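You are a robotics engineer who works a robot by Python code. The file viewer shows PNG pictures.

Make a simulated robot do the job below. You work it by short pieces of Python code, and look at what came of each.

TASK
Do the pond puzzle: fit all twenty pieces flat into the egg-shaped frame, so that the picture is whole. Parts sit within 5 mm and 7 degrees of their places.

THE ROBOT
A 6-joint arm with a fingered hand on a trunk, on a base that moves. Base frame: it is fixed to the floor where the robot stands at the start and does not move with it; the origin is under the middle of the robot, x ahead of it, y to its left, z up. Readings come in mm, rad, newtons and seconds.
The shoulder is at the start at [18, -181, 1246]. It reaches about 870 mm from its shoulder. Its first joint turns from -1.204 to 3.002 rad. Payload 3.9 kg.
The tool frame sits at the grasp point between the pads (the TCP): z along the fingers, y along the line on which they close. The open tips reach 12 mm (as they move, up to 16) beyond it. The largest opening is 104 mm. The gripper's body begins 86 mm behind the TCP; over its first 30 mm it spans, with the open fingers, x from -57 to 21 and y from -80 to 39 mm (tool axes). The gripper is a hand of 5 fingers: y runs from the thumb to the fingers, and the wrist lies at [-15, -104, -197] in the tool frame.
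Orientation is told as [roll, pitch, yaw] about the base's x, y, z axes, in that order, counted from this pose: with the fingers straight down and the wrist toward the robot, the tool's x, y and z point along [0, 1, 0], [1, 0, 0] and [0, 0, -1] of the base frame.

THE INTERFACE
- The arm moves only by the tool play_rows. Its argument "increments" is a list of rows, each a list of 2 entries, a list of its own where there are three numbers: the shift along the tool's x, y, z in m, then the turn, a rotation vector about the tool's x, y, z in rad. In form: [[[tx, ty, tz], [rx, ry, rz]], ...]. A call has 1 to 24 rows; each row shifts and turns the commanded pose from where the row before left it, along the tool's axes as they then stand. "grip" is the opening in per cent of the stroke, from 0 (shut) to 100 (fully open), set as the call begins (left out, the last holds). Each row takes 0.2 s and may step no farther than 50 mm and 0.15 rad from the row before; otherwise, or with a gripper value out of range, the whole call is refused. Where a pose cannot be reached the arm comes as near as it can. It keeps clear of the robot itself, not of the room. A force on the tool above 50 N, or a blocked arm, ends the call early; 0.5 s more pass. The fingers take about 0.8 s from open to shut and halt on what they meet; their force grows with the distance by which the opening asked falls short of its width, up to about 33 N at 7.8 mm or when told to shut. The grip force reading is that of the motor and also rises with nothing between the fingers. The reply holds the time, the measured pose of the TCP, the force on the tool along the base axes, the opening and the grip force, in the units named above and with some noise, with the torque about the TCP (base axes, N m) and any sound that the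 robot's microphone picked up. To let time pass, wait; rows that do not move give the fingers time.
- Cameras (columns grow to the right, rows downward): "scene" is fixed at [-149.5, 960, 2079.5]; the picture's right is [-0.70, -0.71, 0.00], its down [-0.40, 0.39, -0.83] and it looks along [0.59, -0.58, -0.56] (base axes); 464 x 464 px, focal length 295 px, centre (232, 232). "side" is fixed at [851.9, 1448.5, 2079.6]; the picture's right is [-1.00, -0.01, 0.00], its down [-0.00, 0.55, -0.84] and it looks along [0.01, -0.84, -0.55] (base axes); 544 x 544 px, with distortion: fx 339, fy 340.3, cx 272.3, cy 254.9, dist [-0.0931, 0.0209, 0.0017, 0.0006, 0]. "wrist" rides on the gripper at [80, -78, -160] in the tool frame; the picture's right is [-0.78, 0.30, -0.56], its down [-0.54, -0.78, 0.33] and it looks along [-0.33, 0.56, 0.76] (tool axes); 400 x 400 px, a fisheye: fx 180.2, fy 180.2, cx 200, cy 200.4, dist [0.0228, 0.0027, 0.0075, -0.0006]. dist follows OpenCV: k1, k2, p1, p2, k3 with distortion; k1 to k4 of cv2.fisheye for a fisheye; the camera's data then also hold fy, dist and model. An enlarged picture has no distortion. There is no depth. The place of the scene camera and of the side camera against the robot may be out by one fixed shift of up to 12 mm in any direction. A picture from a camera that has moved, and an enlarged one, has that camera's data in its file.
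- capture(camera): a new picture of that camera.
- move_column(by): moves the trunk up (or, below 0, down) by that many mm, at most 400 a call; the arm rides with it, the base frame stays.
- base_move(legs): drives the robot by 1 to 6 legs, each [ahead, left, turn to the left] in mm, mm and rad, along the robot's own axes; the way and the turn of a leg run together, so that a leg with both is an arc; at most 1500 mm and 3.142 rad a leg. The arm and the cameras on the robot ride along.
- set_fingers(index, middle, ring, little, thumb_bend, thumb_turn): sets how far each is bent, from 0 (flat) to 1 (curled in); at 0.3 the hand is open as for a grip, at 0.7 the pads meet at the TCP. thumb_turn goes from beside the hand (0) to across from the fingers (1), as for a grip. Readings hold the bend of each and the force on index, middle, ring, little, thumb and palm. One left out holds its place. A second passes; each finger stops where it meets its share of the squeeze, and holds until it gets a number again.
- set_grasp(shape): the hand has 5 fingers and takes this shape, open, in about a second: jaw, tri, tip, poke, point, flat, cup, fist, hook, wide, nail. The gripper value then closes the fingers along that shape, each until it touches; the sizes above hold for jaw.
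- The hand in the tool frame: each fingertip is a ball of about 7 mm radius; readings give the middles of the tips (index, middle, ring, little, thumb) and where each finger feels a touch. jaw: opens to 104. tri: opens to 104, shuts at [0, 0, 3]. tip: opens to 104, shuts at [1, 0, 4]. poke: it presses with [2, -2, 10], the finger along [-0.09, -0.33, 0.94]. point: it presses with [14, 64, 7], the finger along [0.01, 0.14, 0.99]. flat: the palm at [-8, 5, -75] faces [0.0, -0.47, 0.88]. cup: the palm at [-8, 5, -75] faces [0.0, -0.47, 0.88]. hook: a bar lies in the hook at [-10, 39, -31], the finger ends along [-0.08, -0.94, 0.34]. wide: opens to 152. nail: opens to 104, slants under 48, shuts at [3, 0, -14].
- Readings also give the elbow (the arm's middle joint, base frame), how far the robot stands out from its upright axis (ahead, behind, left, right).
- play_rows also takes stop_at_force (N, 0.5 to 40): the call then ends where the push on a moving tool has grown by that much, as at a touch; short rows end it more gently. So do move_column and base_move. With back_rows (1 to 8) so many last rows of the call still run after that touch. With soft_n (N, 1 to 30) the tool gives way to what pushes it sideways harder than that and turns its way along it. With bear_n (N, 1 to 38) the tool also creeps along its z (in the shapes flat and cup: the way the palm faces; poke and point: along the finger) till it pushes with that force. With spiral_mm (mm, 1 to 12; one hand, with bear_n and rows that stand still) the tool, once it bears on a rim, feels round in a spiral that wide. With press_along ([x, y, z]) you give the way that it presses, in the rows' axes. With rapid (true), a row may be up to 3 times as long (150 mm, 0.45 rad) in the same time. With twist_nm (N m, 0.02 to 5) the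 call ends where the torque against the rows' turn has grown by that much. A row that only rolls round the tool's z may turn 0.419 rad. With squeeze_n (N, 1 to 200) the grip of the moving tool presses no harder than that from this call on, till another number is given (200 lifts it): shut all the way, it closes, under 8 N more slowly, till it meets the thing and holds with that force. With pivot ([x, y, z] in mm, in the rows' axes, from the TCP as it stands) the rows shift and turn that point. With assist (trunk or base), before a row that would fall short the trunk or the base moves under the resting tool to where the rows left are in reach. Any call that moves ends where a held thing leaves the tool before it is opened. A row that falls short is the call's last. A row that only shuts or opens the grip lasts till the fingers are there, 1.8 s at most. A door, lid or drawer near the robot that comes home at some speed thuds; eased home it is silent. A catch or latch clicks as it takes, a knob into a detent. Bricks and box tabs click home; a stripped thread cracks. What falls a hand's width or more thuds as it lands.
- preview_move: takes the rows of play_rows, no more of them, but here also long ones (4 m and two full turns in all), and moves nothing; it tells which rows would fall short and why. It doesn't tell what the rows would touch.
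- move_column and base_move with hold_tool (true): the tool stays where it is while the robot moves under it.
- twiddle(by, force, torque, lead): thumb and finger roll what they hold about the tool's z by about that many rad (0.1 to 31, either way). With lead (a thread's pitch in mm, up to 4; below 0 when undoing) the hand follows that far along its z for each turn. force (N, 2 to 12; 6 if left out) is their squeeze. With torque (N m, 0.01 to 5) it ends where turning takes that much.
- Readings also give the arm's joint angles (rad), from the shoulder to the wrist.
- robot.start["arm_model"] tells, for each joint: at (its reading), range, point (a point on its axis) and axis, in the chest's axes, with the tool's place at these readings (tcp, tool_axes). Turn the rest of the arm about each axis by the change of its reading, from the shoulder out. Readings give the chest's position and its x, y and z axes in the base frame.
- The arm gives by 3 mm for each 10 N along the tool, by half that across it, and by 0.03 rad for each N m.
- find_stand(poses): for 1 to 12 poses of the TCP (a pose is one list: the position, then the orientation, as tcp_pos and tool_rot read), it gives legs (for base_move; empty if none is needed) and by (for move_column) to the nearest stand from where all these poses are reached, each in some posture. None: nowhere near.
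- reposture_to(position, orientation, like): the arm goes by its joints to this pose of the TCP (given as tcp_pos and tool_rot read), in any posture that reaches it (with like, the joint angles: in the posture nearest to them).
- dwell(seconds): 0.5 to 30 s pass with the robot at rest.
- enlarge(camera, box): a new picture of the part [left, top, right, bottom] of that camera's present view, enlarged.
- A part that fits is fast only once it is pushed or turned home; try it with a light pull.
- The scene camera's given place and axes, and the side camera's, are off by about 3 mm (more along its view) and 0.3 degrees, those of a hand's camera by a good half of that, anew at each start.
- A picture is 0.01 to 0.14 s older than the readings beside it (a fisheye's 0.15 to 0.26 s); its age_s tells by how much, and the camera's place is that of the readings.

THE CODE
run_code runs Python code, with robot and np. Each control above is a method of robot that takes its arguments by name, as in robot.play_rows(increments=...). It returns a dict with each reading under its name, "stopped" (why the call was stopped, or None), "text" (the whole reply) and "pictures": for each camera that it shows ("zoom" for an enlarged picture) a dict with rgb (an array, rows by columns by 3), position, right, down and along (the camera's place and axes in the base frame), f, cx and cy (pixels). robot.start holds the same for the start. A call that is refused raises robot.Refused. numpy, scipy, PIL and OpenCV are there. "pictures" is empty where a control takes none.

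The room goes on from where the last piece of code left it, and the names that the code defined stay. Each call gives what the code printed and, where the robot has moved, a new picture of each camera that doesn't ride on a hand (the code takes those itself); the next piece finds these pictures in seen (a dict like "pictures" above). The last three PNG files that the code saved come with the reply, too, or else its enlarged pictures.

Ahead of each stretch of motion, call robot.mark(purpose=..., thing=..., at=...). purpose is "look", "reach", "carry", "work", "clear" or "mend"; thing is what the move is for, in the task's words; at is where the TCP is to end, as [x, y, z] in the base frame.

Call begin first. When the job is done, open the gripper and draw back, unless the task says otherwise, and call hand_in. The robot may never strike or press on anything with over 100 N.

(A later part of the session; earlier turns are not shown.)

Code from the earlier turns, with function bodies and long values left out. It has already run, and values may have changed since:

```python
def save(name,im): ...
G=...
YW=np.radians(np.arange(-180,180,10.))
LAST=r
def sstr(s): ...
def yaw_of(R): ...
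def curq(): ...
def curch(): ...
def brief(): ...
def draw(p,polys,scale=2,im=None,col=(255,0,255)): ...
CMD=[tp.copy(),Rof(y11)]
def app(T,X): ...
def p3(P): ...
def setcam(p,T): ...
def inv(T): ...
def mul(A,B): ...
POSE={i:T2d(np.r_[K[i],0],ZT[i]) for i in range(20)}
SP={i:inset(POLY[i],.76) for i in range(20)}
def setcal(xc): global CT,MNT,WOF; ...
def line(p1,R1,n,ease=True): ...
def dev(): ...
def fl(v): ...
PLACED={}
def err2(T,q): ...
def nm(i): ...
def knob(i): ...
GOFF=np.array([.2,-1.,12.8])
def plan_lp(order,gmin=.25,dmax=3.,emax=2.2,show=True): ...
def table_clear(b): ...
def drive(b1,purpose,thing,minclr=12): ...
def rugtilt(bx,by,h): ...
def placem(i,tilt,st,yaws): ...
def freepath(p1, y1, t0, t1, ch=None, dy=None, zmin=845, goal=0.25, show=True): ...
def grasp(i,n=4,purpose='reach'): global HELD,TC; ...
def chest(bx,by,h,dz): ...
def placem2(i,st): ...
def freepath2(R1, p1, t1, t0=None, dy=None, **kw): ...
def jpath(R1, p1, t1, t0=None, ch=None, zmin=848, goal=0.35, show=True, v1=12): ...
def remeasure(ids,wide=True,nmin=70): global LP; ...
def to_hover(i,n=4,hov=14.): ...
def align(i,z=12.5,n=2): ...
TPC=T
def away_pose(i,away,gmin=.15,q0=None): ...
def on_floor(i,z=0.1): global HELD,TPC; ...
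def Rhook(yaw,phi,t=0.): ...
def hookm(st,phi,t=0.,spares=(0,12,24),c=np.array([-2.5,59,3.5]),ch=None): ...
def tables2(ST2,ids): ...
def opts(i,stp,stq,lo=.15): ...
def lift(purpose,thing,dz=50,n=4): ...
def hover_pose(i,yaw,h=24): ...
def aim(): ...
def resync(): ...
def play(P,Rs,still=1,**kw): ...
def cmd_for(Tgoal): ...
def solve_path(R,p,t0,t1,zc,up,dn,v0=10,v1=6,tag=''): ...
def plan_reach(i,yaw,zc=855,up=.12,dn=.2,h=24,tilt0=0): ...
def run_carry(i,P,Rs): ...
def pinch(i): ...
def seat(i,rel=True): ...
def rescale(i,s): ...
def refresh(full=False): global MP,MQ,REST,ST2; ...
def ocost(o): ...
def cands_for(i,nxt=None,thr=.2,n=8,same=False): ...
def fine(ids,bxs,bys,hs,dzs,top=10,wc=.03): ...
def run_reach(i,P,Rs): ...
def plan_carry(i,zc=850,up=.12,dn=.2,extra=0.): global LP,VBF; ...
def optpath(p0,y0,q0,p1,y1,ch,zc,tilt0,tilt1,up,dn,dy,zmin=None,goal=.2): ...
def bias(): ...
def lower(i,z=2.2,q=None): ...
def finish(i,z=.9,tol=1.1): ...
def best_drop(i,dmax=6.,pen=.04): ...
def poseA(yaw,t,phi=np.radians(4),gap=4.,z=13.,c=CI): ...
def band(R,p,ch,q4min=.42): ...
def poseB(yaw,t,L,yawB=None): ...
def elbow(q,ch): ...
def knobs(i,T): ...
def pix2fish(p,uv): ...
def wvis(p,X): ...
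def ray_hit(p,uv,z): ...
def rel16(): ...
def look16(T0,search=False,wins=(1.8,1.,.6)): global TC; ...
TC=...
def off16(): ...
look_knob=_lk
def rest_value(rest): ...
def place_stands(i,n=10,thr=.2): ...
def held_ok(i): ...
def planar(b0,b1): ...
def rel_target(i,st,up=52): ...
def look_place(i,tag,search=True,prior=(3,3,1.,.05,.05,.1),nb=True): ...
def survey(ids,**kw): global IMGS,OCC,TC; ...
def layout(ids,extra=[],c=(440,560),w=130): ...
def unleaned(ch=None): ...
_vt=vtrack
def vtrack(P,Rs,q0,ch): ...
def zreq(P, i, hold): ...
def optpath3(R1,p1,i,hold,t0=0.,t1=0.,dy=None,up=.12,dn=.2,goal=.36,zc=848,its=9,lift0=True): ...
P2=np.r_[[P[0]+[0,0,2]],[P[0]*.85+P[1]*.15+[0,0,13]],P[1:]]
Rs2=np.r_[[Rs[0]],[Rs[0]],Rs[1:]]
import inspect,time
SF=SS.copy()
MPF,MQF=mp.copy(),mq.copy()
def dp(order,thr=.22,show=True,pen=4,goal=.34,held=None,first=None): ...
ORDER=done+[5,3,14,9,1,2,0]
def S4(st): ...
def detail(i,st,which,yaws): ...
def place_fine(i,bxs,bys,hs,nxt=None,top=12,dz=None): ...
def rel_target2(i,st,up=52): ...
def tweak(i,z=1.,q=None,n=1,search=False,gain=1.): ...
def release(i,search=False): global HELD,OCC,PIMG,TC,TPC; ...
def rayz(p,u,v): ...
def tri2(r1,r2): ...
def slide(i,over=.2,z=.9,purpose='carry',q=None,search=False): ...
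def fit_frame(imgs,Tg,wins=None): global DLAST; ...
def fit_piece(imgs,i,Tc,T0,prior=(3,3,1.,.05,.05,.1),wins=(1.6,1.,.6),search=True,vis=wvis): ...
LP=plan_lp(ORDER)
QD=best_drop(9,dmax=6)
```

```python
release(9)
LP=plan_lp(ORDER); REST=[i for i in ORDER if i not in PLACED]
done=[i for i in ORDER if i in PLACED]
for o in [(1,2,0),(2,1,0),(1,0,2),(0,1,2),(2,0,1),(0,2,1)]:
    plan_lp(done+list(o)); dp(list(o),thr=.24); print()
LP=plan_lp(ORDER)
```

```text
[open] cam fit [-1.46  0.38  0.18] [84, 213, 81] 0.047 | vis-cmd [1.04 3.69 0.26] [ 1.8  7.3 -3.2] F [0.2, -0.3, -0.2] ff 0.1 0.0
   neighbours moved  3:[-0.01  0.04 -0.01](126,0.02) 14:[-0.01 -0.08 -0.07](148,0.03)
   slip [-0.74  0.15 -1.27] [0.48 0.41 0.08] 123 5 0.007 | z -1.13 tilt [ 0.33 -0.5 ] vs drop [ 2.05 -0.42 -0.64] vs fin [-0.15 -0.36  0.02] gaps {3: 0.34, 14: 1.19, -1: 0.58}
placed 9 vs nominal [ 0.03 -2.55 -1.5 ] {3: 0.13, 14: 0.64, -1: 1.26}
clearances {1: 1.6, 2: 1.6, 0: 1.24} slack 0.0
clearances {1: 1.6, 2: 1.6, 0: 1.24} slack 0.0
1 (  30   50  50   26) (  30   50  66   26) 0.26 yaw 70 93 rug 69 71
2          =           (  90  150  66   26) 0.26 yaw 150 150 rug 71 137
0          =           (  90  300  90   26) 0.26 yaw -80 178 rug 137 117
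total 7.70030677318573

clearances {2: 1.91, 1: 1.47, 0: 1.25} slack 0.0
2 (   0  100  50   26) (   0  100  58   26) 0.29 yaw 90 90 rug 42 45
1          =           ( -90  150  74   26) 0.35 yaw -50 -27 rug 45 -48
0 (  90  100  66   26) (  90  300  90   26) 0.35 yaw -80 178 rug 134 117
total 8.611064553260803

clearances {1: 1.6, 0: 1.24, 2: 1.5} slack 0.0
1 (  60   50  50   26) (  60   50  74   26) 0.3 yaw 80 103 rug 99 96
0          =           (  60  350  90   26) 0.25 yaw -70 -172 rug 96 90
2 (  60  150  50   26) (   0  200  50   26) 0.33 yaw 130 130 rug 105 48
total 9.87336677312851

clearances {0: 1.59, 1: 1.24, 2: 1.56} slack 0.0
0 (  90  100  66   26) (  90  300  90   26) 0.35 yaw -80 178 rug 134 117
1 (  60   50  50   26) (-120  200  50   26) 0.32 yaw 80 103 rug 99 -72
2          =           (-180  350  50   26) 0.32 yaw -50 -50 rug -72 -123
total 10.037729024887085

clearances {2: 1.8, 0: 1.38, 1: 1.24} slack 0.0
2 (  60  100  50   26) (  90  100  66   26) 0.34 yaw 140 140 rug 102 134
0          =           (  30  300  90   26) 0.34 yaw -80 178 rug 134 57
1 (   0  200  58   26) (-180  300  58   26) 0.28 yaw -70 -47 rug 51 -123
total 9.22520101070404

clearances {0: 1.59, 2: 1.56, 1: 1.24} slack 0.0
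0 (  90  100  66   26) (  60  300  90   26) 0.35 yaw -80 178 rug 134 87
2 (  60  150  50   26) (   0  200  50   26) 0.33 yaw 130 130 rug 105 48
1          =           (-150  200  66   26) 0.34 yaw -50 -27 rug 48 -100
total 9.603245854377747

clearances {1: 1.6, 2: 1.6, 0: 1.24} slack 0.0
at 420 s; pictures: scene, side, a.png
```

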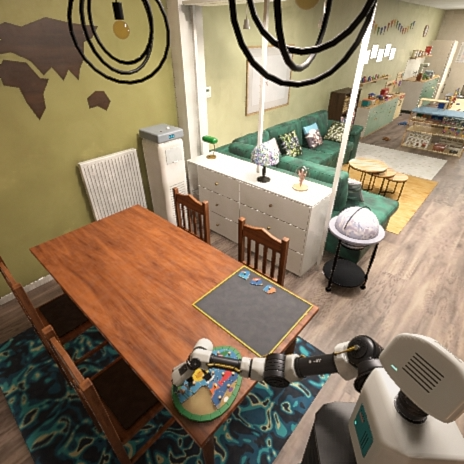

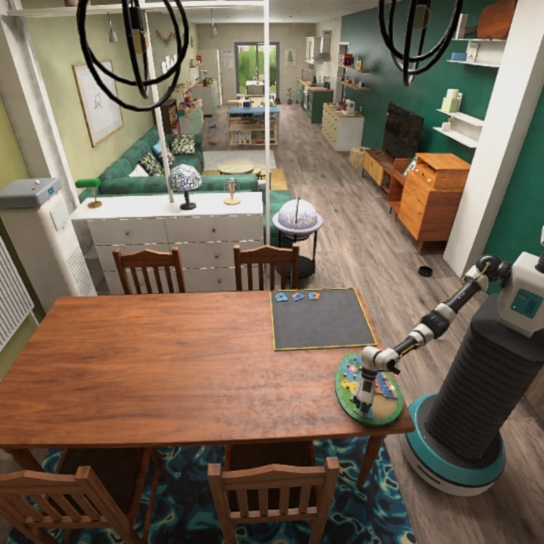

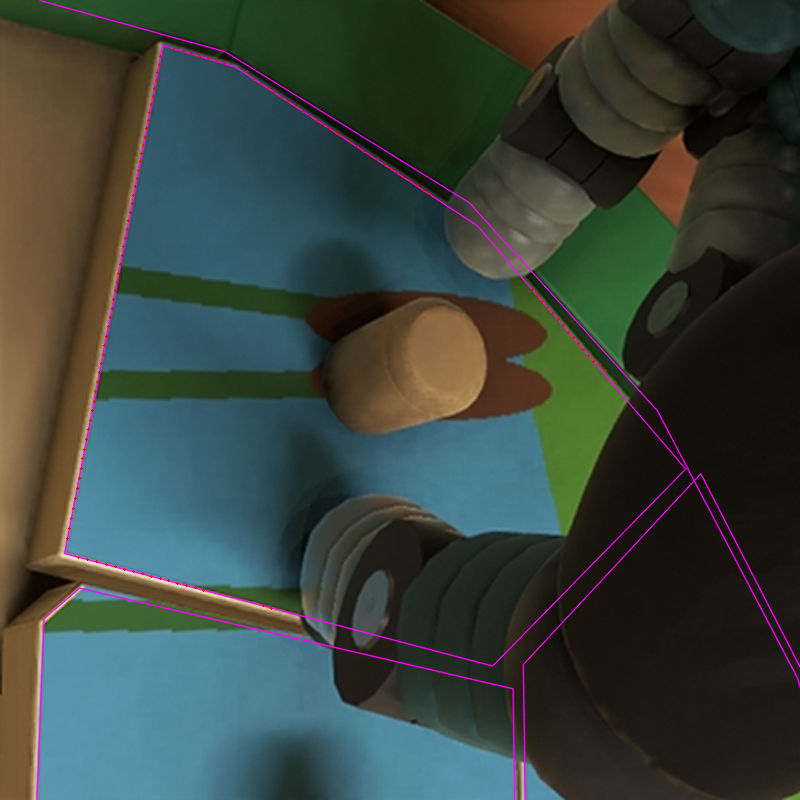

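```python
rescale(9,.997); 
t0=time.time()
SS=np.array([(bx,by,np.radians(h),26) for bx in np.arange(0,111,15) for by in np.arange(0,201,25) for h in (50,54,58,62,66,70,74) if table_clear((bx,by,np.radians(h)))[0]>32 and table_clear((bx,by,np.radians(h)))[1]>55 and abs(rugtilt(bx,by,np.radians(h))[1])>22])
mp,mq=tables2(SS,[0,1,2]); print(len(SS),time.time()-t0)
keep=np.ones(len(SF),bool)
SF=np.r_[SF,SS]; MPF=np.concatenate([MPF,mp],1); MQF=np.concatenate([MQF,mq],1)
m=np.minimum(mp,mq)
for i in (1,2):
    b=m[i].max(1)
    for k in np.argsort(-b)[:6]: print(i,sstr(SS[k]),b[k].round(2),np.degrees(YW[m[i,k].argmax()]).round(),'other',m[3-i,k].max().round(2),'pick0',mp[0,k].max().round(2))
for thr in (.2,.24,.28):
    dp([1,2,0],thr=thr); dp([2,1,0],thr=thr)
```

```text
394 11.137136220932007
1 (  45   75  62   26) 0.18 80.0 other -1.01 pick0 0.38
1 (  60   75  62   26) 0.17 90.0 other -1.02 pick0 0.43
1 (  90   75  62   26) 0.17 100.0 other -1.07 pick0 0.5
1 (  90  100  62   26) 0.16 100.0 other -1.04 pick0 0.44
1 (  30   75  62   26) 0.15 70.0 other -1.0 pick0 0.28
1 (  75   75  66   26) 0.15 100.0 other -1.06 pick0 0.39
2 (  60  150  54   26) 0.27 140.0 other -0.33 pick0 0.37
2 (  75  175  54   26) 0.27 150.0 other -0.54 pick0 0.39
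2 (  30  125  54   26) 0.25 110.0 other -0.14 pick0 0.14
2 (  45  125  54   26) 0.25 120.0 other -0.12 pick0 0.31
2 (  45  125  58   26) 0.25 130.0 other -0.21 pick0 0.3
2 (  75  150  54   26) 0.24 140.0 other -0.31 pick0 0.45
1 (  75   75  50   26) (  30   75  66   26) 0.32 yaw 90 113 rug 115 73
2          =           (  90   75  74   26) 0.23 yaw 140 140 rug 73 127
0          =           (  75  200  74   26) 0.22 yaw -90 168 rug 127 120
total 7.286021709442139
2 (  75  125  54   26)          =           0.2 yaw 130 130 rug 120 120
1          =           (  75   50  66   26) 0.21 yaw 80 103 rug 120 116
0          =           (  60  350  90   26) 0.35 yaw -70 -172 rug 116 90
total 6.976580262184143
1 (  75   75  50   26) (  30   75  66   26) 0.32 yaw 90 113 rug 115 73
2          =           (  90  125  66   26) 0.24 yaw 150 150 rug 73 136
0          =           (  90  300  90   26) 0.3 yaw -80 178 rug 136 117
total 7.388911187648773
2 (  60  150  54   26)          =           0.27 yaw 140 140 rug 107 107
1 (  90   75  54   26) (  90   75  66   26) 0.24 yaw 100 123 rug 132 133
0          =           (  90  300  90   26) 0.36 yaw -80 178 rug 133 117
total 7.303037941455841
1 (  75   75  50   26) (  30   75  66   26) 0.32 yaw 90 113 rug 115 73
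2 (  45   50  58   26) (  90  100  66   26) 0.34 yaw 140 140 rug 87 134
0          =           (  90  300  90   26) 0.35 yaw -80 178 rug 134 117
total 8.263925552368164
2 (  45  125  50   26) (  30  125  58   26) 0.34 yaw 120 120 rug 88 77
1 (  75   50  54   26) (  75   50  70   26) 0.3 yaw 90 113 rug 116 114
0          =           (  60  350  90   26) 0.33 yaw -70 -172 rug 114 90
total 8.24861741065979
at 420 s; pictures: none, as the robot has not moved
```

```python
for st in [(75,125,54,26),(60,150,54,26),(70,135,54,26)]:
    print(table_clear(S4(st)[:3]))
    detail(2,st,'pick',[120,130,140,150]); detail(2,st,'place',[120,130,140,150]); detail(1,st,'pick',[60,70,80,90])
for st in [(75,50,66,26),(60,50,66,26),(75,50,70,26)]:
    detail(1,st,'place',[70,80,90]); detail(0,st,'pick',[-90,-80,-70,-60])
for st in [(60,350,90,26),(90,300,90,26)]:
    print(table_clear(S4(st)[:3])); detail(0,st,'place',[-90,-80,-70,-60])
```

```text
(np.float64(44.58934615381423), np.float64(99.34553161469535))
2 pick (75, 125, 54, 26) 120 m [-0.18 -0.06  2.17  3.4 ] q [-0.58  1.31  0.    1.07  2.37 -1.21 -2.11]
2 pick (75, 125, 54, 26) 130 m [0.15 0.18 2.08 3.21] q [-0.45  1.26  0.    1.04  2.18 -1.35 -2.17]
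2 pick (75, 125, 54, 26) 140 m [0.44 0.28 1.99 3.05] q [-0.34  1.21  0.    1.02  2.02 -1.48 -2.25]
2 pick (75, 125, 54, 26) 150 m [0.41 0.35 1.92 2.91] q [-0.25  1.16  0.    1.01  1.86 -1.59 -2.35]
2 place (75, 125, 54, 26) 120 m [0.19 1.08 0.16 1.95] q [ 0.75 -0.19  0.    0.82  0.45 -1.26 -1.11]
2 place (75, 125, 54, 26) 130 m [0.22 0.73 0.38 2.15] q [ 0.87 -0.17  0.    0.62  0.53 -1.28 -1.3 ]
2 place (75, 125, 54, 26) 140 m [0.23 0.13 0.68 2.45] q [ 1.02 -0.16  0.    0.35  0.59 -1.27 -1.51]
2 place (75, 125, 54, 26) 150 m [ 0.1  -0.38  1.15  3.06] q [ 1.13 -0.15  0.    0.13  0.61 -1.28 -1.7 ]
1 pick (75, 125, 54, 26) 60 m [-0.07 -0.03  2.21  3.48] q [-0.63  1.34  0.    1.04  2.59 -0.62 -1.39]
1 pick (75, 125, 54, 26) 70 m [-0.14  0.18  2.09  3.23] q [-0.45  1.26  0.    0.93  2.4  -0.83 -1.48]
1 pick (75, 125, 54, 26) 80 m [0.26 0.29 1.96 2.99] q [-0.23  1.19  0.    0.78  2.2  -1.07 -1.6 ]
1 pick (75, 125, 54, 26) 90 m [0.49 0.19 1.84 2.8 ] q [ 0.1   1.1   0.    0.52  1.92 -1.33 -1.8 ]
(np.float64(58.05207399902861), np.float64(125.56111965745941))
2 pick (60, 150, 54, 26) 120 m [0.17 0.26 2.04 3.14] q [-0.4   1.23  0.    0.89  2.22 -1.36 -2.14]
2 pick (60, 150, 54, 26) 130 m [0.43 0.33 1.95 2.98] q [-0.27  1.18  0.    0.84  2.03 -1.5  -2.24]
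2 pick (60, 150, 54, 26) 140 m [0.39 0.37 1.88 2.85] q [-0.15  1.14  0.    0.8   1.86 -1.62 -2.35]
2 pick (60, 150, 54, 26) 150 m [0.29 0.4  1.82 2.75] q [-0.06  1.1   0.    0.79  1.7  -1.72 -2.47]
2 place (60, 150, 54, 26) 120 m [0.24 1.25 0.06 1.81] q [ 0.68 -0.15  0.    0.95  0.48 -1.33 -1.11]
2 place (60, 150, 54, 26) 130 m [0.26 1.05 0.25 1.97] q [ 0.78 -0.13  0.    0.8   0.54 -1.37 -1.29]
2 place (60, 150, 54, 26) 140 m [0.27 0.55 0.49 2.2 ] q [ 0.92 -0.12  0.    0.53  0.6  -1.37 -1.5 ]
2 place (60, 150, 54, 26) 150 m [ 0.25 -0.04  0.82  2.57] q [ 1.06 -0.12  0.    0.28  0.61 -1.37 -1.7 ]
1 pick (60, 150, 54, 26) 60 m [-0.17  0.18  2.08  3.22] q [-0.45  1.26  0.    0.87  2.43 -0.77 -1.39]
1 pick (60, 150, 54, 26) 70 m [0.23 0.28 1.95 2.97] q [-0.2   1.18  0.    0.68  2.22 -1.02 -1.54]
1 pick (60, 150, 54, 26) 80 m [ 0.3  -0.03  1.84  2.83] q [ 0.22  1.09  0.    0.33  1.87 -1.32 -1.77]
1 pick (60, 150, 54, 26) 90 m [ 0.21 -0.16  1.8   2.81] q [ 0.35  1.05  0.    0.25  1.73 -1.49 -1.9 ]
(np.float64(48.97626277221809), np.float64(108.94577959053879))
2 pick (70, 135, 54, 26) 120 m [-0.14  0.1   2.13  3.31] q [-0.53  1.29  0.    1.01  2.33 -1.26 -2.12]
2 pick (70, 135, 54, 26) 130 m [0.26 0.25 2.04 3.14] q [-0.39  1.23  0.    0.98  2.14 -1.4  -2.19]
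2 pick (70, 135, 54, 26) 140 m [0.48 0.32 1.96 2.98] q [-0.28  1.18  0.    0.95  1.97 -1.53 -2.28]
2 pick (70, 135, 54, 26) 150 m [0.37 0.37 1.89 2.86] q [-0.2   1.14  0.    0.95  1.82 -1.63 -2.39]
2 place (70, 135, 54, 26) 120 m [0.21 1.17 0.11 1.89] q [ 0.72 -0.18  0.    0.88  0.46 -1.29 -1.11]
2 place (70, 135, 54, 26) 130 m [0.23 0.9  0.32 2.07] q [ 0.82 -0.16  0.    0.71  0.53 -1.32 -1.29]
2 place (70, 135, 54, 26) 140 m [0.24 0.41 0.58 2.33] q [ 0.95 -0.15  0.    0.47  0.59 -1.33 -1.5 ]
2 place (70, 135, 54, 26) 150 m [ 0.13 -0.31  1.06  2.9 ] q [ 1.12 -0.14  0.    0.16  0.61 -1.3  -1.7 ]
1 pick (70, 135, 54, 26) 60 m [-0.05 -0.    2.17  3.39] q [-0.57  1.31  0.    0.98  2.54 -0.67 -1.39]
1 pick (70, 135, 54, 26) 70 m [0.   0.23 2.04 3.15] q [-0.38  1.24  0.    0.85  2.35 -0.89 -1.5 ]
1 pick (70, 135, 54, 26) 80 m [0.35 0.31 1.91 2.91] q [-0.12  1.16  0.    0.67  2.13 -1.14 -1.64]
1 pick (70, 135, 54, 26) 90 m [0.44 0.13 1.83 2.8 ] q [ 0.13  1.1   0.    0.47  1.9  -1.37 -1.82]
1 place (75, 50, 66, 26) 70 m [0.17 0.82 0.2  2.01] q [ 0.78 -0.22  0.    0.71  0.11 -0.88 -0.41]
1 place (75, 50, 66, 26) 80 m [0.21 0.69 0.34 2.11] q [ 0.84 -0.18  0.    0.62  0.28 -0.92 -0.65]
1 place (75, 50, 66, 26) 90 m [0.24 0.19 0.54 2.29] q [ 0.99 -0.15  0.    0.36  0.45 -0.89 -0.92]
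0 pick (75, 50, 66, 26) -90 m [ 0.14 -0.07  1.48  2.49] q [ 0.63  0.8   0.    0.18  0.08 -1.36  1.97]
0 pick (75, 50, 66, 26) -80 m [0.42 0.28 1.43 2.32] q [ 0.41  0.83  0.    0.46  0.2  -1.37  1.93]
0 pick (75, 50, 66, 26) -70 m [0.49 0.54 1.44 2.21] q [ 0.15  0.88  0.    0.76  0.32 -1.39  1.91]
0 pick (75, 50, 66, 26) -60 m [0.61 0.47 1.51 2.26] q [-0.02  0.93  0.    0.93  0.4  -1.32  1.86]
1 place (60, 50, 66, 26) 70 m [0.2  0.75 0.27 2.05] q [ 0.81 -0.19  0.    0.66  0.15 -0.87 -0.43]
1 place (60, 50, 66, 26) 80 m [0.23 0.55 0.43 2.17] q [ 0.89 -0.16  0.    0.55  0.32 -0.89 -0.68]
1 place (60, 50, 66, 26) 90 m [0.26 0.49 0.64 2.37] q [ 0.92 -0.13  0.    0.51  0.43 -0.97 -0.89]
0 pick (60, 50, 66, 26) -90 m [ 0.06 -0.18  1.52  2.65] q [ 0.7   0.79  0.    0.09  0.04 -1.31  1.93]
0 pick (60, 50, 66, 26) -80 m [ 0.08 -0.14  1.51  2.46] q [ 0.66  0.8   0.    0.12  0.03 -1.21  1.84]
0 pick (60, 50, 66, 26) -70 m [0.48 0.34 1.43 2.29] q [ 0.35  0.85  0.    0.51  0.21 -1.29  1.81]
0 pick (60, 50, 66, 26) -60 m [0.62 0.51 1.47 2.23] q [ 0.12  0.9   0.    0.77  0.32 -1.27  1.78]
1 place (75, 50, 70, 26) 70 m [0.23 0.99 0.13 1.88] q [ 0.72 -0.16  0.    0.82  0.13 -0.93 -0.38]
1 place (75, 50, 70, 26) 80 m [0.27 0.91 0.26 1.97] q [ 0.77 -0.12  0.    0.76  0.29 -0.97 -0.61]
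1 place (75, 50, 70, 26) 90 m [0.3  0.7  0.44 2.11] q [ 0.86 -0.09  0.    0.63  0.43 -1.   -0.84]
0 pick (75, 50, 70, 26) -90 m [-0.12 -0.4   1.64  2.53] q [ 0.74  0.84  0.   -0.09  0.05 -1.2   1.94]
0 pick (75, 50, 70, 26) -80 m [0.45 0.38 1.51 2.31] q [ 0.18  0.91  0.    0.62  0.4  -1.42  2.01]
0 pick (75, 50, 70, 26) -70 m [0.58 0.4  1.58 2.36] q [-0.05  0.97  0.    0.86  0.51 -1.38  2.  ]
0 pick (75, 50, 70, 26) -60 m [0.59 0.26 1.67 2.51] q [-0.24  1.02  0.    1.01  0.57 -1.28  1.98]
(np.float64(76.7723404309834), np.float64(108.87950057817994))
0 place (60, 350, 90, 26) -90 m [0.69 0.5  1.46 2.18] q [-0.16  0.9   0.    1.7   1.55 -1.32 -1.37]
0 place (60, 350, 90, 26) -80 m [0.51 0.63 1.35 2.03] q [-0.07  0.84  0.    1.65  1.51 -1.49 -1.51]
0 place (60, 350, 90, 26) -70 m [0.35 0.73 1.24 1.9 ] q [ 0.01  0.78  0.    1.6   1.45 -1.66 -1.65]
0 place (60, 350, 90, 26) -60 m [0.19 0.78 1.13 1.78] q [ 0.08  0.72  0.    1.56  1.37 -1.81 -1.79]
(np.float64(49.84688474055466), np.float64(122.51487722131657))
0 place (90, 300, 90, 26) -90 m [0.52 0.78 1.08 1.72] q [ 0.05  0.7   0.    1.63  1.35 -1.49 -1.32]
0 place (90, 300, 90, 26) -80 m [0.36 0.86 1.   1.66] q [ 0.12  0.65  0.    1.56  1.32 -1.64 -1.48]
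0 place (90, 300, 90, 26) -70 m [0.2  0.91 0.92 1.62] q [ 0.19  0.6   0.    1.49  1.27 -1.78 -1.64]
0 place (90, 300, 90, 26) -60 m [0.05 0.92 0.84 1.58] q [ 0.26  0.55  0.    1.43  1.2  -1.91 -1.8 ]
at 420 s; pictures: none, as the robot has not moved
```

```python
ORDER=done+[2,1,0]; LP=plan_lp(ORDER); REST=[2,1,0]
lift('clear',nm(9),52); brief()
ok=drive((70,138,np.radians(54)),'reach',nm(2)); print(ok,resync()); brief()
detail(2,curch(),'pick',[125,130,135,140]); detail(2,curch(),'place',[125,130,135,140]); detail(1,curch(),'pick',[70,75,80,85])
```

```text
clearances {2: 1.89, 1: 1.46, 0: 1.29} slack 0.0
t 421.5 tcp [479.4, 645.2, 857.2] rot [-0.008, -0.011, 1.241] F [-0.5, -0.3, -0.1] open 26.5 gf 0.1 ff [0.0, 0.0, 0.1, 0.0, 0.1, 0.1] base [-194.4, 434.2, 0.746] q [0.752, 0.234, 0.0, 1.002, 0.557, -1.208, -0.661]
drive [ -45.83 -395.03    0.2 ] clear table/legs [ 49. 111.] tcp y range 476.0 645.0 z 857.0
landed [ 53.9  146.1    0.94] off [-16.1    8.1   -0.43] clear [ 64. 128.] dev [-5.37  1.83  5.5  -0.23 -0.1  -1.03]
True [ 0.39 -2.37 -0.28]
t 424.7 tcp [671.0, 480.5, 861.9] rot [-0.011, -0.011, 1.428] F [-0.6, 0.0, -0.4] open 26.5 gf 0.1 ff [0.0, 0.0, 0.1, 0.1, 0.1, 0.0] base [53.9, 146.1, 0.935] q [0.843, 0.257, 0.0, 0.796, 0.616, -1.136, -0.754]
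2 pick here 125 m [0.43 0.34 1.94 2.98] q [-0.24  1.18  0.    0.83  2.05 -1.47 -2.18]
2 pick here 130 m [0.46 0.37 1.9  2.9 ] q [-0.17  1.15  0.    0.8   1.95 -1.54 -2.24]
2 pick here 135 m [0.4  0.38 1.86 2.83] q [-0.11  1.13  0.    0.77  1.86 -1.61 -2.3 ]
2 pick here 140 m [0.34 0.39 1.82 2.78] q [-0.05  1.1   0.    0.75  1.77 -1.66 -2.36]
2 place here 125 m [0.25 1.09 0.21 1.96] q [ 0.76 -0.14  0.    0.82  0.52 -1.33 -1.22]
2 place here 130 m [0.26 0.93 0.32 2.05] q [ 0.81 -0.13  0.    0.73  0.55 -1.34 -1.31]
2 place here 135 m [0.26 0.68 0.44 2.17] q [ 0.89 -0.13  0.    0.6   0.58 -1.34 -1.42]
2 place here 140 m [ 0.24 -0.05  0.58  2.31] q [ 1.05 -0.12  0.    0.28  0.63 -1.26 -1.58]
1 pick here 70 m [0.36 0.27 1.9  2.91] q [-0.1   1.15  0.    0.63  2.12 -1.06 -1.54]
1 pick here 75 m [ 0.29 -0.04  1.84  2.85] q [ 0.25  1.09  0.    0.32  1.86 -1.26 -1.72]
1 pick here 80 m [ 0.19 -0.18  1.82  2.86] q [ 0.37  1.06  0.    0.22  1.75 -1.37 -1.81]
1 pick here 85 m [ 0.17 -0.22  1.8   2.85] q [ 0.42  1.03  0.    0.2   1.69 -1.45 -1.86]
at 425 s; pictures: scene, side
```

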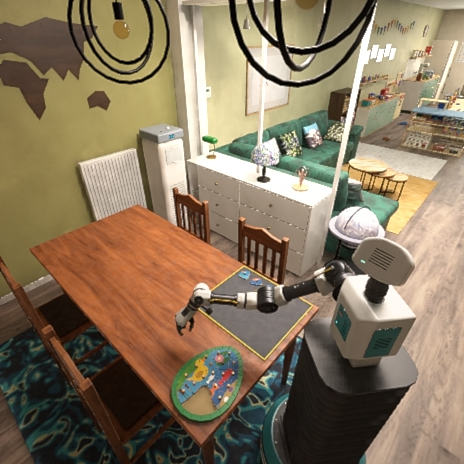

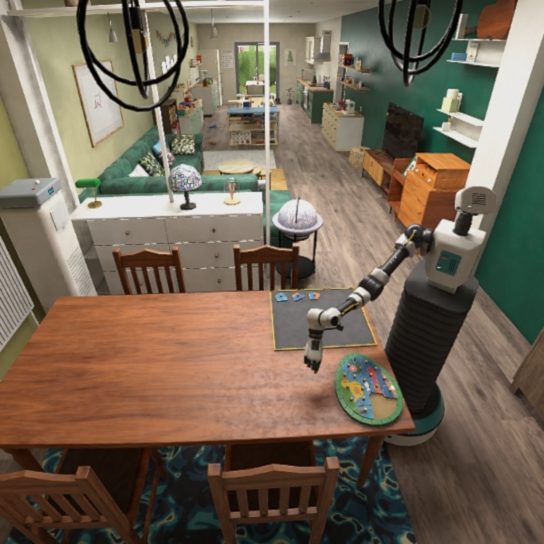

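```python
P,Rs,ok=plan_reach(2,np.radians(129),zc=850)
if not ok:
    R,p=hover_pose(2,np.radians(129)); P,Rs,ok=optpath3(R,p,2,False)
print(ok)
for a,b in zip(P,Rs): print(a.round(0),round(np.degrees(yaw_of(b))))
```

```text
reach 2 yaw 129 margin [ 0.54 -0.06  0.94  2.13] turn 47 opt [[19.4, 19.3, 15.3, -0.1], [56.8, 12.7, -11.2, -0.1]] rows 19 len 601.0 q [-0.35  1.26  0.    0.91  2.15 -1.47 -2.21] would fall short: row 15, 16 (row 15: joint 4 at its end (1 is at the shoulder); short by 28.0 mm and 0.052 rad; another posture of the arm reaches th
reach 2 yaw 129 margin [ 0.51 -0.06  0.93  2.2 ] turn 47 opt [[5.3, 47.6, 9.9, -0.1], [85.7, 62.7, -28.5, -0.2]] rows 19 len 608.0 q [-0.35  1.26  0.    0.91  2.15 -1.47 -2.21] would fall short: row 15, 16 (row 15: joint 4 at its end (1 is at the shoulder); short by 17.0 mm and 0.035 rad; another posture of the arm reaches th
reach 2 yaw 129 margin [ 0.52 -0.06  0.83  1.98] turn 47 opt [[3.6, 43.8, -8.7, -0.2], [56.8, 52.0, -23.8, -0.0]] rows 19 len 593.0 q [-0.35  1.26  0.    0.91  2.15 -1.47 -2.21] would fall short: row 15, 16 (row 15: joint 4 at its end (1 is at the shoulder); short by 25.0 mm and 0.017 rad; another posture of the arm reaches th
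reach 2 yaw 129 margin [0.45 0.32 0.85 1.9 ] turn 47 0 0 rows 19 len 583.0 q [-0.35  1.26  0.    0.91  2.15 -1.47 -2.21] would fall short: row 11, 12, 13, 14, 15, 16 (row 11: joint 4 at its end (1 is at the shoulder); short by 4.0 mm and 0.0 rad; another posture of the a
path margin [0.29 0.03 0.58 1.46] turn 47 rows 21 len 614.0 q [-0.35  1.26  0.    0.91  2.15 -1.47 -2.21] every row is in reach
True
[676. 481. 842.] 82
[673. 476. 822.] 82
[659. 449. 816.] 81
[642. 413. 812.] 80
[624. 373. 809.] 80
[610. 332. 807.] 81
[599. 290. 806.] 85
[595. 248. 806.] 92
[599. 215. 807.] 100
[606. 188. 809.] 109
[614. 164. 810.] 117
[624. 136. 813.] 125
[633.  97. 816.] 133
[633.  54. 819.] 136
[629.  13. 822.] 135
[624. -20. 824.] 134
[621. -47. 825.] 132
[619. -68. 825.] 130
[619. -81. 825.] 130
[619. -89. 825.] 129
[620. -94. 825.] 129
at 425 s; pictures: scene, side
```

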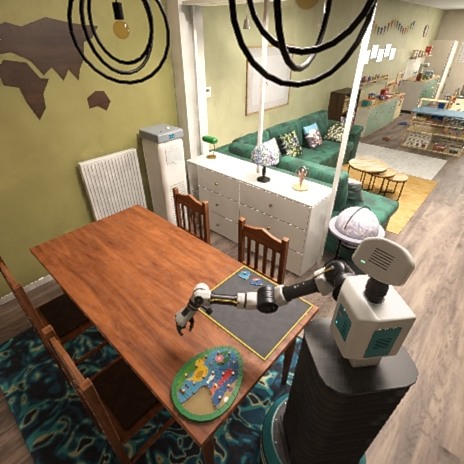

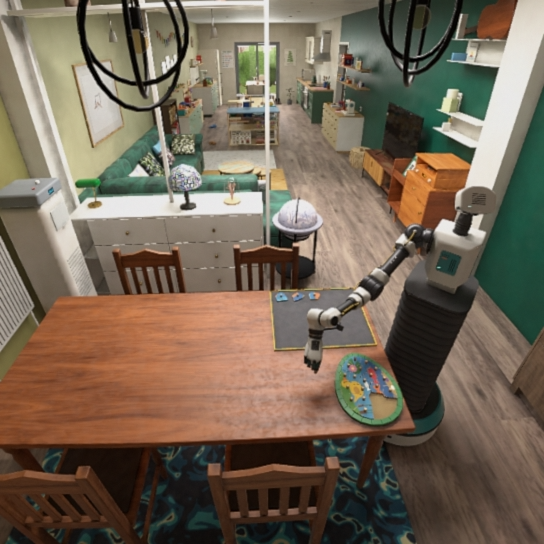

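```python
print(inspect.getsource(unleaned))
def along_margin(P,Rs,show=True):
    Q,m=vtrack(P[None],Rs[None],curq(),curch()); Q2,m2=vtrack(P[None],Rs[None],curq(),unleaned())
    if show:
        for n in range(len(P)): print(P[n].round(0),round(np.degrees(yaw_of(Rs[n]))),m[0,n,:3].round(2),m2[0,n,:2].round(2),Q[0,n].round(2))
    return m[0],m2[0]
along_margin(P,Rs)
R,p=hover_pose(2,np.radians(131)); P2,Rs2,ok=jpath(R,p,0,0,zmin=826,v1=7); print(ok); along_margin(P2,Rs2);
```

```text
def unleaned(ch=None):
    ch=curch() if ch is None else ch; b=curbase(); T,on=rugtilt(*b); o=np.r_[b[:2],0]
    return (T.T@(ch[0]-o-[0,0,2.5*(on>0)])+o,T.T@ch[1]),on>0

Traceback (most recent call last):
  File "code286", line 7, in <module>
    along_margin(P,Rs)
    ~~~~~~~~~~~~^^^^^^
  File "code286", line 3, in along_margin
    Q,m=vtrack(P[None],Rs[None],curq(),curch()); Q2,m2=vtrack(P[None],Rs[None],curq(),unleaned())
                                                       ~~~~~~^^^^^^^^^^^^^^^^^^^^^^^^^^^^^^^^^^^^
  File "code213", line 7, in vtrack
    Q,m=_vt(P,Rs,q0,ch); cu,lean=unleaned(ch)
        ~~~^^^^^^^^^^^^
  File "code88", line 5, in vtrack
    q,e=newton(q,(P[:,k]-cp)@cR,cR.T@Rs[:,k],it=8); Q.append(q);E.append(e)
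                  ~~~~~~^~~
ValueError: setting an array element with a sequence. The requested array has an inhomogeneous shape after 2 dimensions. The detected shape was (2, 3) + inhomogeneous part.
at 425 s; pictures: none, as the robot has not moved
```

```python
def along_margin(P,Rs,show=True):
    Q,m=_vt(P[None],Rs[None],curq(),curch()); Q2,m2=_vt(P[None],Rs[None],curq(),unleaned()[0])
    if show:
        for n in range(len(P)): print(P[n].round(0),round(np.degrees(yaw_of(Rs[n]))),m[0,n,:3].round(2),m2[0,n,:2].round(2),Q[0,n].round(2))
    return m[0],m2[0]
along_margin(P,Rs)
R,p=hover_pose(2,np.radians(131)); P2,Rs2,ok=jpath(R,p,0,0,zmin=826,v1=7); print(ok); along_margin(P2,Rs2);
```

```text
[676. 481. 842.] 82 [0.55 0.53 1.03] [0.64 1.1 ] [ 0.92  0.26  0.    0.58  0.66 -1.04 -0.86]
[673. 476. 822.] 82 [0.47 0.37 1.04] [0.64 1.05] [ 0.93  0.25  0.    0.5   0.68 -0.98 -0.9 ]
[659. 449. 816.] 81 [0.69 0.97 0.73] [0.67 1.21] [ 0.7   0.28  0.    0.88  0.67 -1.08 -0.75]
[642. 413. 812.] 80 [0.73 1.17 0.58] [0.71 1.24] [ 0.52  0.33  0.    1.15  0.69 -1.14 -0.65]
[624. 373. 809.] 80 [0.8  1.17 0.58] [0.79 1.14] [ 0.36  0.4   0.    1.35  0.75 -1.16 -0.59]
[610. 332. 807.] 81 [0.86 1.06 0.71] [0.84 0.99] [ 0.21  0.49  0.    1.5   0.84 -1.14 -0.57]
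[599. 290. 806.] 85 [0.9  0.92 0.92] [0.77 0.82] [ 0.08  0.62  0.    1.6   0.99 -1.11 -0.61]
[595. 248. 806.] 92 [0.89 0.79 1.19] [0.73 0.65] [-0.02  0.76  0.    1.62  1.21 -1.07 -0.75]
[599. 215. 807.] 100 [0.92 0.74 1.38] [0.77 0.57] [-0.05  0.86  0.    1.58  1.41 -1.09 -0.96]
[606. 188. 809.] 109 [0.83 0.75 1.48] [0.84 0.57] [-0.04  0.91  0.    1.49  1.54 -1.17 -1.18]
[614. 164. 810.] 117 [0.71 0.79 1.52] [0.85 0.61] [ 0.01  0.93  0.    1.39  1.61 -1.3  -1.38]
[624. 136. 813.] 125 [0.56 0.8  1.54] [0.72 0.65] [ 0.08  0.94  0.    1.26  1.63 -1.44 -1.58]
[633.  97. 816.] 133 [0.44 0.75 1.6 ] [0.62 0.64] [ 0.11  0.97  0.    1.15  1.64 -1.56 -1.78]
[633.  54. 819.] 136 [0.42 0.67 1.72] [0.64 0.55] [ 0.05  1.04  0.    1.1   1.71 -1.58 -1.9 ]
[629.  13. 822.] 135 [0.47 0.6  1.86] [0.72 0.41] [-0.08  1.12  0.    1.09  1.84 -1.54 -1.98]
[624. -20. 824.] 134 [0.53 0.53 1.98] [0.47 0.29] [-0.21  1.2   0.    1.08  1.98 -1.48 -2.04]
[621. -47. 825.] 132 [0.57 0.48 2.06] [0.24 0.19] [-0.3   1.25  0.    1.04  2.08 -1.44 -2.1 ]
[619. -68. 825.] 130 [0.57 0.46 2.09] [0.09 0.14] [-0.35  1.27  0.    1.    2.14 -1.43 -2.15]
[619. -81. 825.] 130 [0.56 0.44 2.1 ] [0.04 0.14] [-0.36  1.27  0.    0.96  2.16 -1.44 -2.18]
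[619. -89. 825.] 129 [0.55 0.43 2.09] [0.05 0.15] [-0.36  1.27  0.    0.93  2.16 -1.45 -2.19]
[620. -94. 825.] 129 [0.54 0.43 2.08] [0.07 0.17] [-0.35  1.26  0.    0.91  2.15 -1.47 -2.21]
path margin [0.49 0.36 0.95 2.09 9.  ] bend [[8.0, 2.0, -4.4, 0.1], [18.5, -2.8, -5.7, 0.1]] rows 18 turn 49 q [-0.32  1.25  0.    0.9   2.11 -1.5  -2.22] every row is in reach
True
[676. 465. 855.] 85 [0.69 0.8  0.96] [0.68 1.18] [ 0.85  0.29  0.    0.74  0.69 -1.15 -0.85]
[676. 440. 852.] 89 [0.74 0.89 0.94] [0.72 1.2 ] [ 0.8   0.34  0.    0.82  0.77 -1.21 -0.92]
[676. 407. 849.] 93 [0.73 0.96 0.94] [0.67 1.19] [ 0.73  0.41  0.    0.9   0.86 -1.28 -1.  ]
[676. 365. 845.] 99 [0.66 0.98 0.98] [0.62 1.14] [ 0.66  0.49  0.    0.97  0.98 -1.35 -1.1 ]
[675. 322. 841.] 104 [0.6  0.97 1.06] [0.59 1.08] [ 0.59  0.57  0.    1.02  1.1  -1.41 -1.19]
[674. 279. 838.] 109 [0.56 0.94 1.15] [0.58 1.  ] [ 0.51  0.65  0.    1.05  1.21 -1.45 -1.28]
[673. 236. 835.] 113 [0.53 0.89 1.26] [0.58 0.92] [ 0.44  0.73  0.    1.07  1.31 -1.48 -1.37]
[670. 193. 832.] 116 [0.51 0.84 1.38] [0.6  0.83] [ 0.36  0.81  0.    1.08  1.42 -1.5  -1.46]
[667. 150. 830.] 119 [0.5  0.78 1.5 ] [0.63 0.73] [ 0.28  0.89  0.    1.08  1.52 -1.51 -1.56]
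[662. 107. 828.] 122 [0.49 0.71 1.61] [0.67 0.63] [ 0.19  0.97  0.    1.07  1.62 -1.51 -1.66]
[657.  64. 827.] 124 [0.5  0.65 1.73] [0.72 0.53] [ 0.09  1.04  0.    1.05  1.73 -1.51 -1.76]
[650.  22. 826.] 126 [0.5  0.58 1.84] [0.73 0.43] [-0.01  1.11  0.    1.03  1.83 -1.5  -1.87]
[642. -13. 826.] 128 [0.51 0.53 1.92] [0.55 0.35] [-0.11  1.16  0.    1.    1.92 -1.5  -1.97]
[635. -42. 826.] 129 [0.52 0.49 1.98] [0.4  0.28] [-0.19  1.2   0.    0.97  2.   -1.49 -2.06]
[629. -64. 826.] 130 [0.52 0.46 2.03] [0.28 0.24] [-0.25  1.23  0.    0.95  2.05 -1.49 -2.13]
[625. -79. 826.] 130 [0.52 0.45 2.05] [0.2  0.21] [-0.29  1.24  0.    0.93  2.08 -1.49 -2.17]
[622. -88. 825.] 131 [0.51 0.44 2.06] [0.16 0.2 ] [-0.31  1.25  0.    0.91  2.1  -1.49 -2.2 ]
[620. -94. 825.] 131 [0.51 0.43 2.07] [0.13 0.19] [-0.32  1.25  0.    0.9   2.11 -1.5  -2.22]
at 425 s; pictures: scene, side
```

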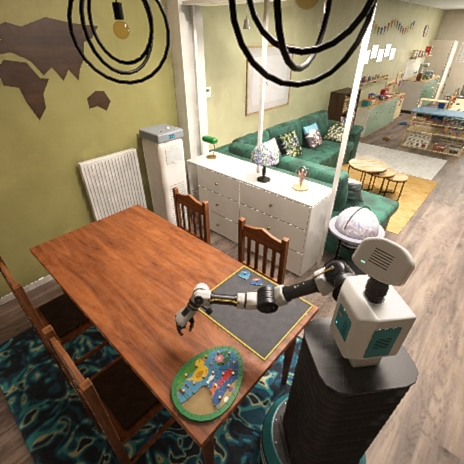

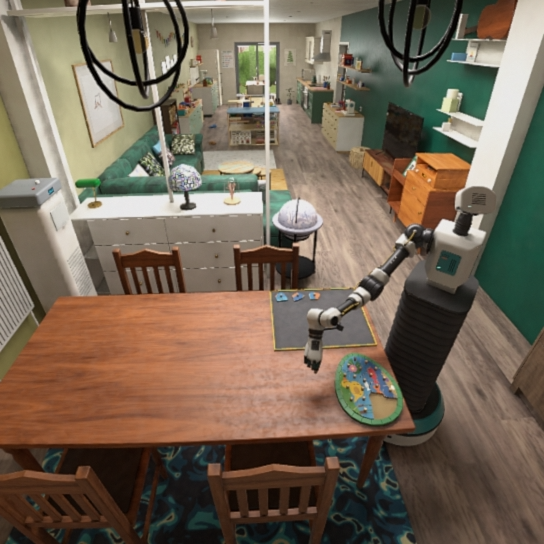

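```python
ok=run_reach(2,P2,Rs2); print(ok)
```

```text
t 429.0 tcp [617.0, -94.9, 831.1] rot [-0.023, 0.023, 2.277] F [0.6, -0.6, 0.3] open 26.5 gf 0.0 ff [0.1, 0.0, 0.0, 0.0, 0.1, 0.1] base [53.9, 146.1, 0.935] q [-0.621, 1.412, 0.0, 1.044, 2.407, -1.299, -2.269]
dev [ -2.87  -0.43   6.1   -2.42 -32.44  -9.12]
[hover 2] ids [2, 1] cam fit [-0.05  0.22  0.01] bias [-0.06  0.06] vis-cmd [-3.22  1.35  5.83] knob in tool [-1.8  -1.15 43.9 ] shape change 0.27 scale 0.9976
True
at 429 s; pictures: scene, side, c.png
```

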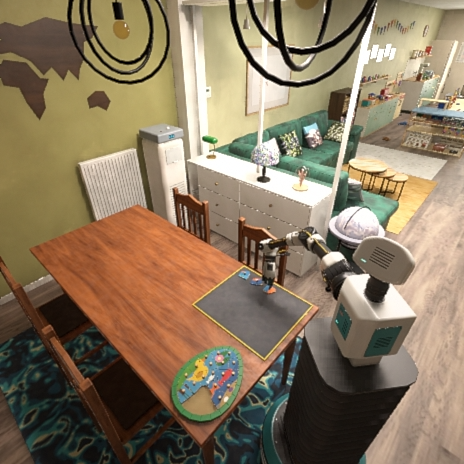

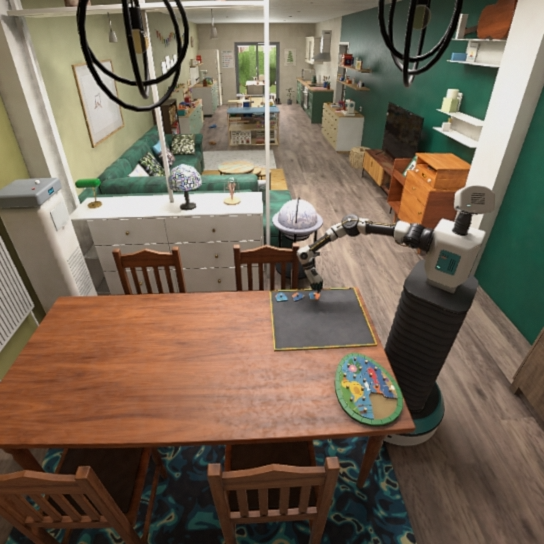

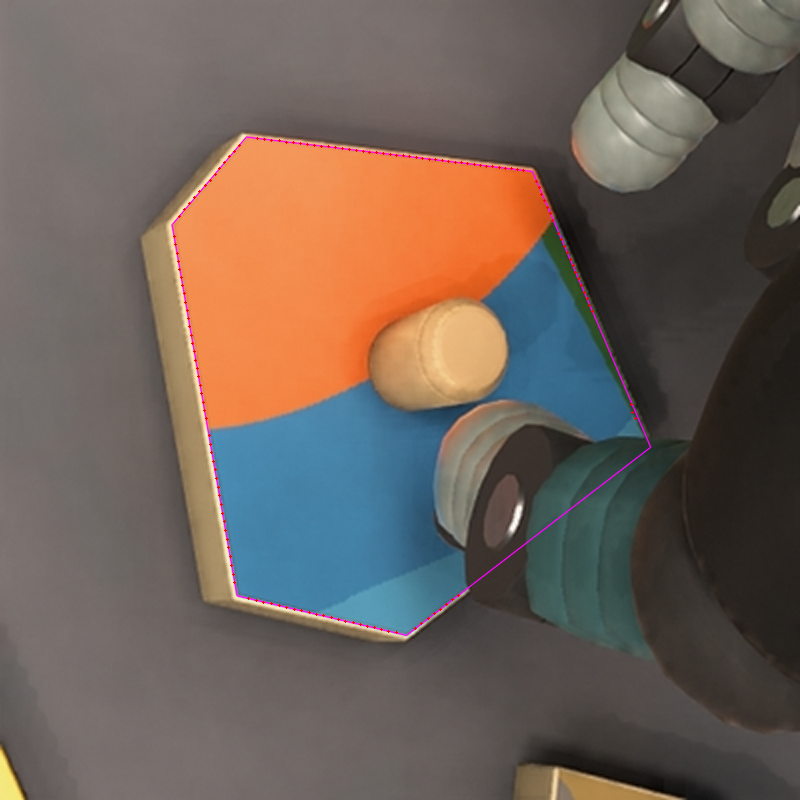

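```python
def descend(i,short=4.,n=3):
    Tw=mul(TC,inv(CT)); want=knob(i)+[0,0,GOFF[2]-3.5+short]-Tw[0]@np.r_[GOFF[:2],3.5]
    robot.mark(purpose='reach',thing=nm(i),at=fl(CMD[0]+want-Tw[1]-[0,0,short]))
    r=play(*line(CMD[0]+want-Tw[1],CMD[1],n),still=1,stop_at_force=4); k,p,ob=look_knob(i); print('knob',k,'dev',dev(),curq()); return r
r=descend(2)
if not r['stopped']:
    ok=grasp(2,n=1); print(ok); pinch(2); print(LAST['finger forces'])
```

```text
knob [-1.77 -2.49 16.01] dev [ -5.07  -1.2    4.23  -1.98 -17.58  -4.3 ] [-0.35  1.23  0.    0.94  2.1  -1.43 -2.22]
STOPPED: stopped in row 2: the force on the tool changed by as much as was asked; the commanded pose now lies on the row's line, as far along as the tool got
t 431.6 tcp [620.6, -92.5, 799.8] rot [-0.011, 0.018, 2.283] F [0.1, -0.2, 1.1] open 25.9 gf 0.1 ff [0.9, 0.1, 0.1, 0.0, 0.1, 0.1] base [53.9, 146.1, 0.935] q [-0.302, 1.204, 0.0, 0.915, 2.049, -1.454, -2.213]
False
   knob in pinch [2.1  1.53 6.7 ] tips mid [ 0.15 -0.65  3.45] open 25.9 dev [-3.56 -0.43  5.84]
[0.9, 0.1, 0.1, 0.0, 0.1, 0.1]
at 432 s; pictures: scene, side, 2635_zoom.png, 2636_zoom.png
```

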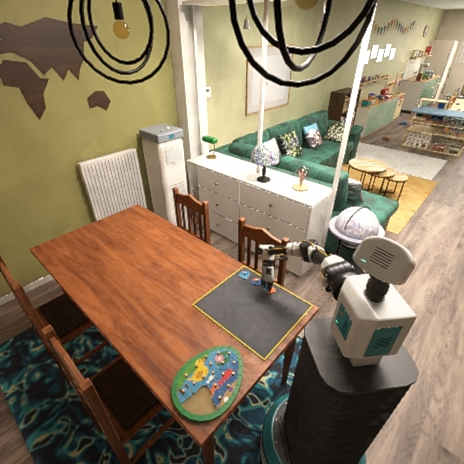

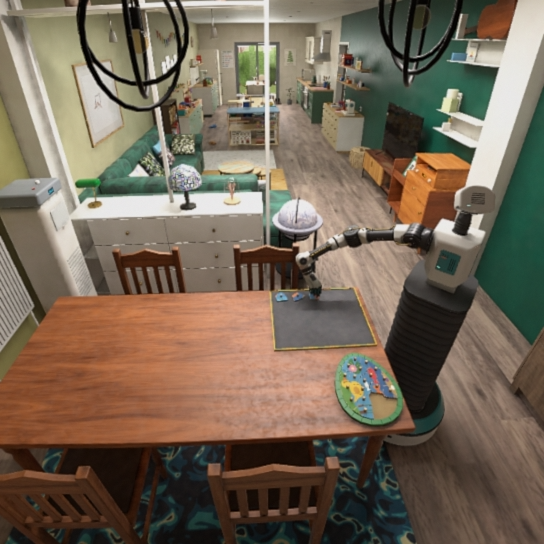

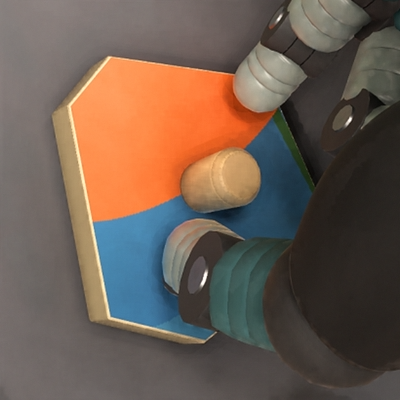

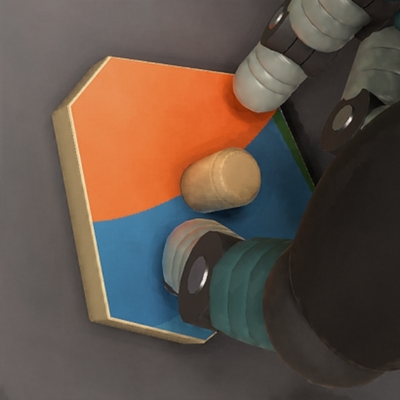

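```python
k,p,ob=look_knob(2); Tw=mul(TC,inv(CT)); print(k,app(inv(Tw),knob(2)+[0,0,9.3]),LAST['fingertips'][0],LAST['fingertips'][4],LAST['touch'],dev())
p=setcam(p,TC); save('a.png',draw(p,[app(POSE[2],p3(SP[2]))],2))
```

```text
[ 1.06 -1.36 11.52] [ 0.96 -1.53  2.22] [0.4, 21.5, 4.2] [-0.1, -22.8, 2.7] [[3.2, 23.1, 12.6], None, None, None, None] [ -3.56  -0.43   5.84  -3.82 -23.45  -5.52]
at 432 s; pictures: a.png
```

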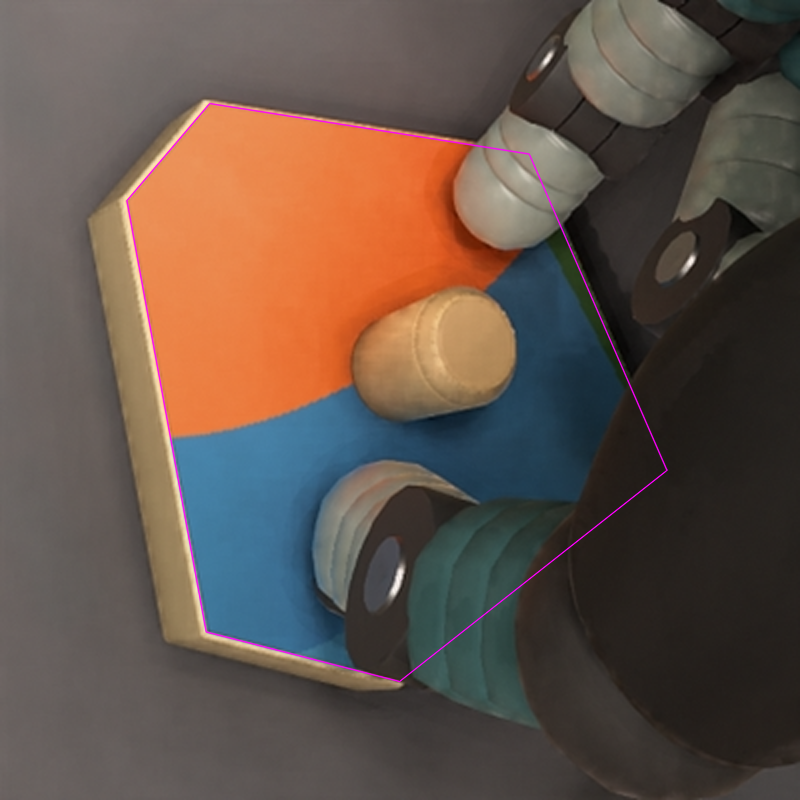

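```python
GOFF[2]=13.1
ok=grasp(2,n=1); print(ok); pinch(2); print(LAST['finger forces']); GOFF[2]=12.8
```

```text
before closing: knob off the pinch (across, along, down) [ 0.76  0.04 -0.55] tips [ 0.4 21.5  4.2] [ -0.1 -22.8   2.7]
t 434.1 tcp [619.7, -94.2, 799.8] rot [-0.012, 0.018, 2.283] F [-0.4, 0.2, -0.2] open 5.8 gf 5.9 ff [6.0, 0.0, 0.1, 0.1, 5.9, 0.0] base [53.9, 146.1, 0.935] q [-0.307, 1.208, 0.0, 0.916, 2.056, -1.452, -2.215]
tips [1.3, 9.8, 4.3] [-0.7, -13.3, 3.2] touch [[1.2, 5.1, 4.0], None, None, None, [-0.3, -7.3, 3.6]]
   in hand: moved [0.2  0.35 0.82] [-0.18 -0.72  1.11] 130 0.008 knob at pinch height [ 0.64 -0.74  2.13]
True
   knob in pinch [ 0.64 -0.74  2.43] tips mid [ 0.3  -1.75  3.75] open 5.8 dev [-4.19 -1.23  4.26]
[6.0, 0.0, 0.1, 0.1, 5.9, 0.0]
at 434 s; pictures: scene, side, b.png
```

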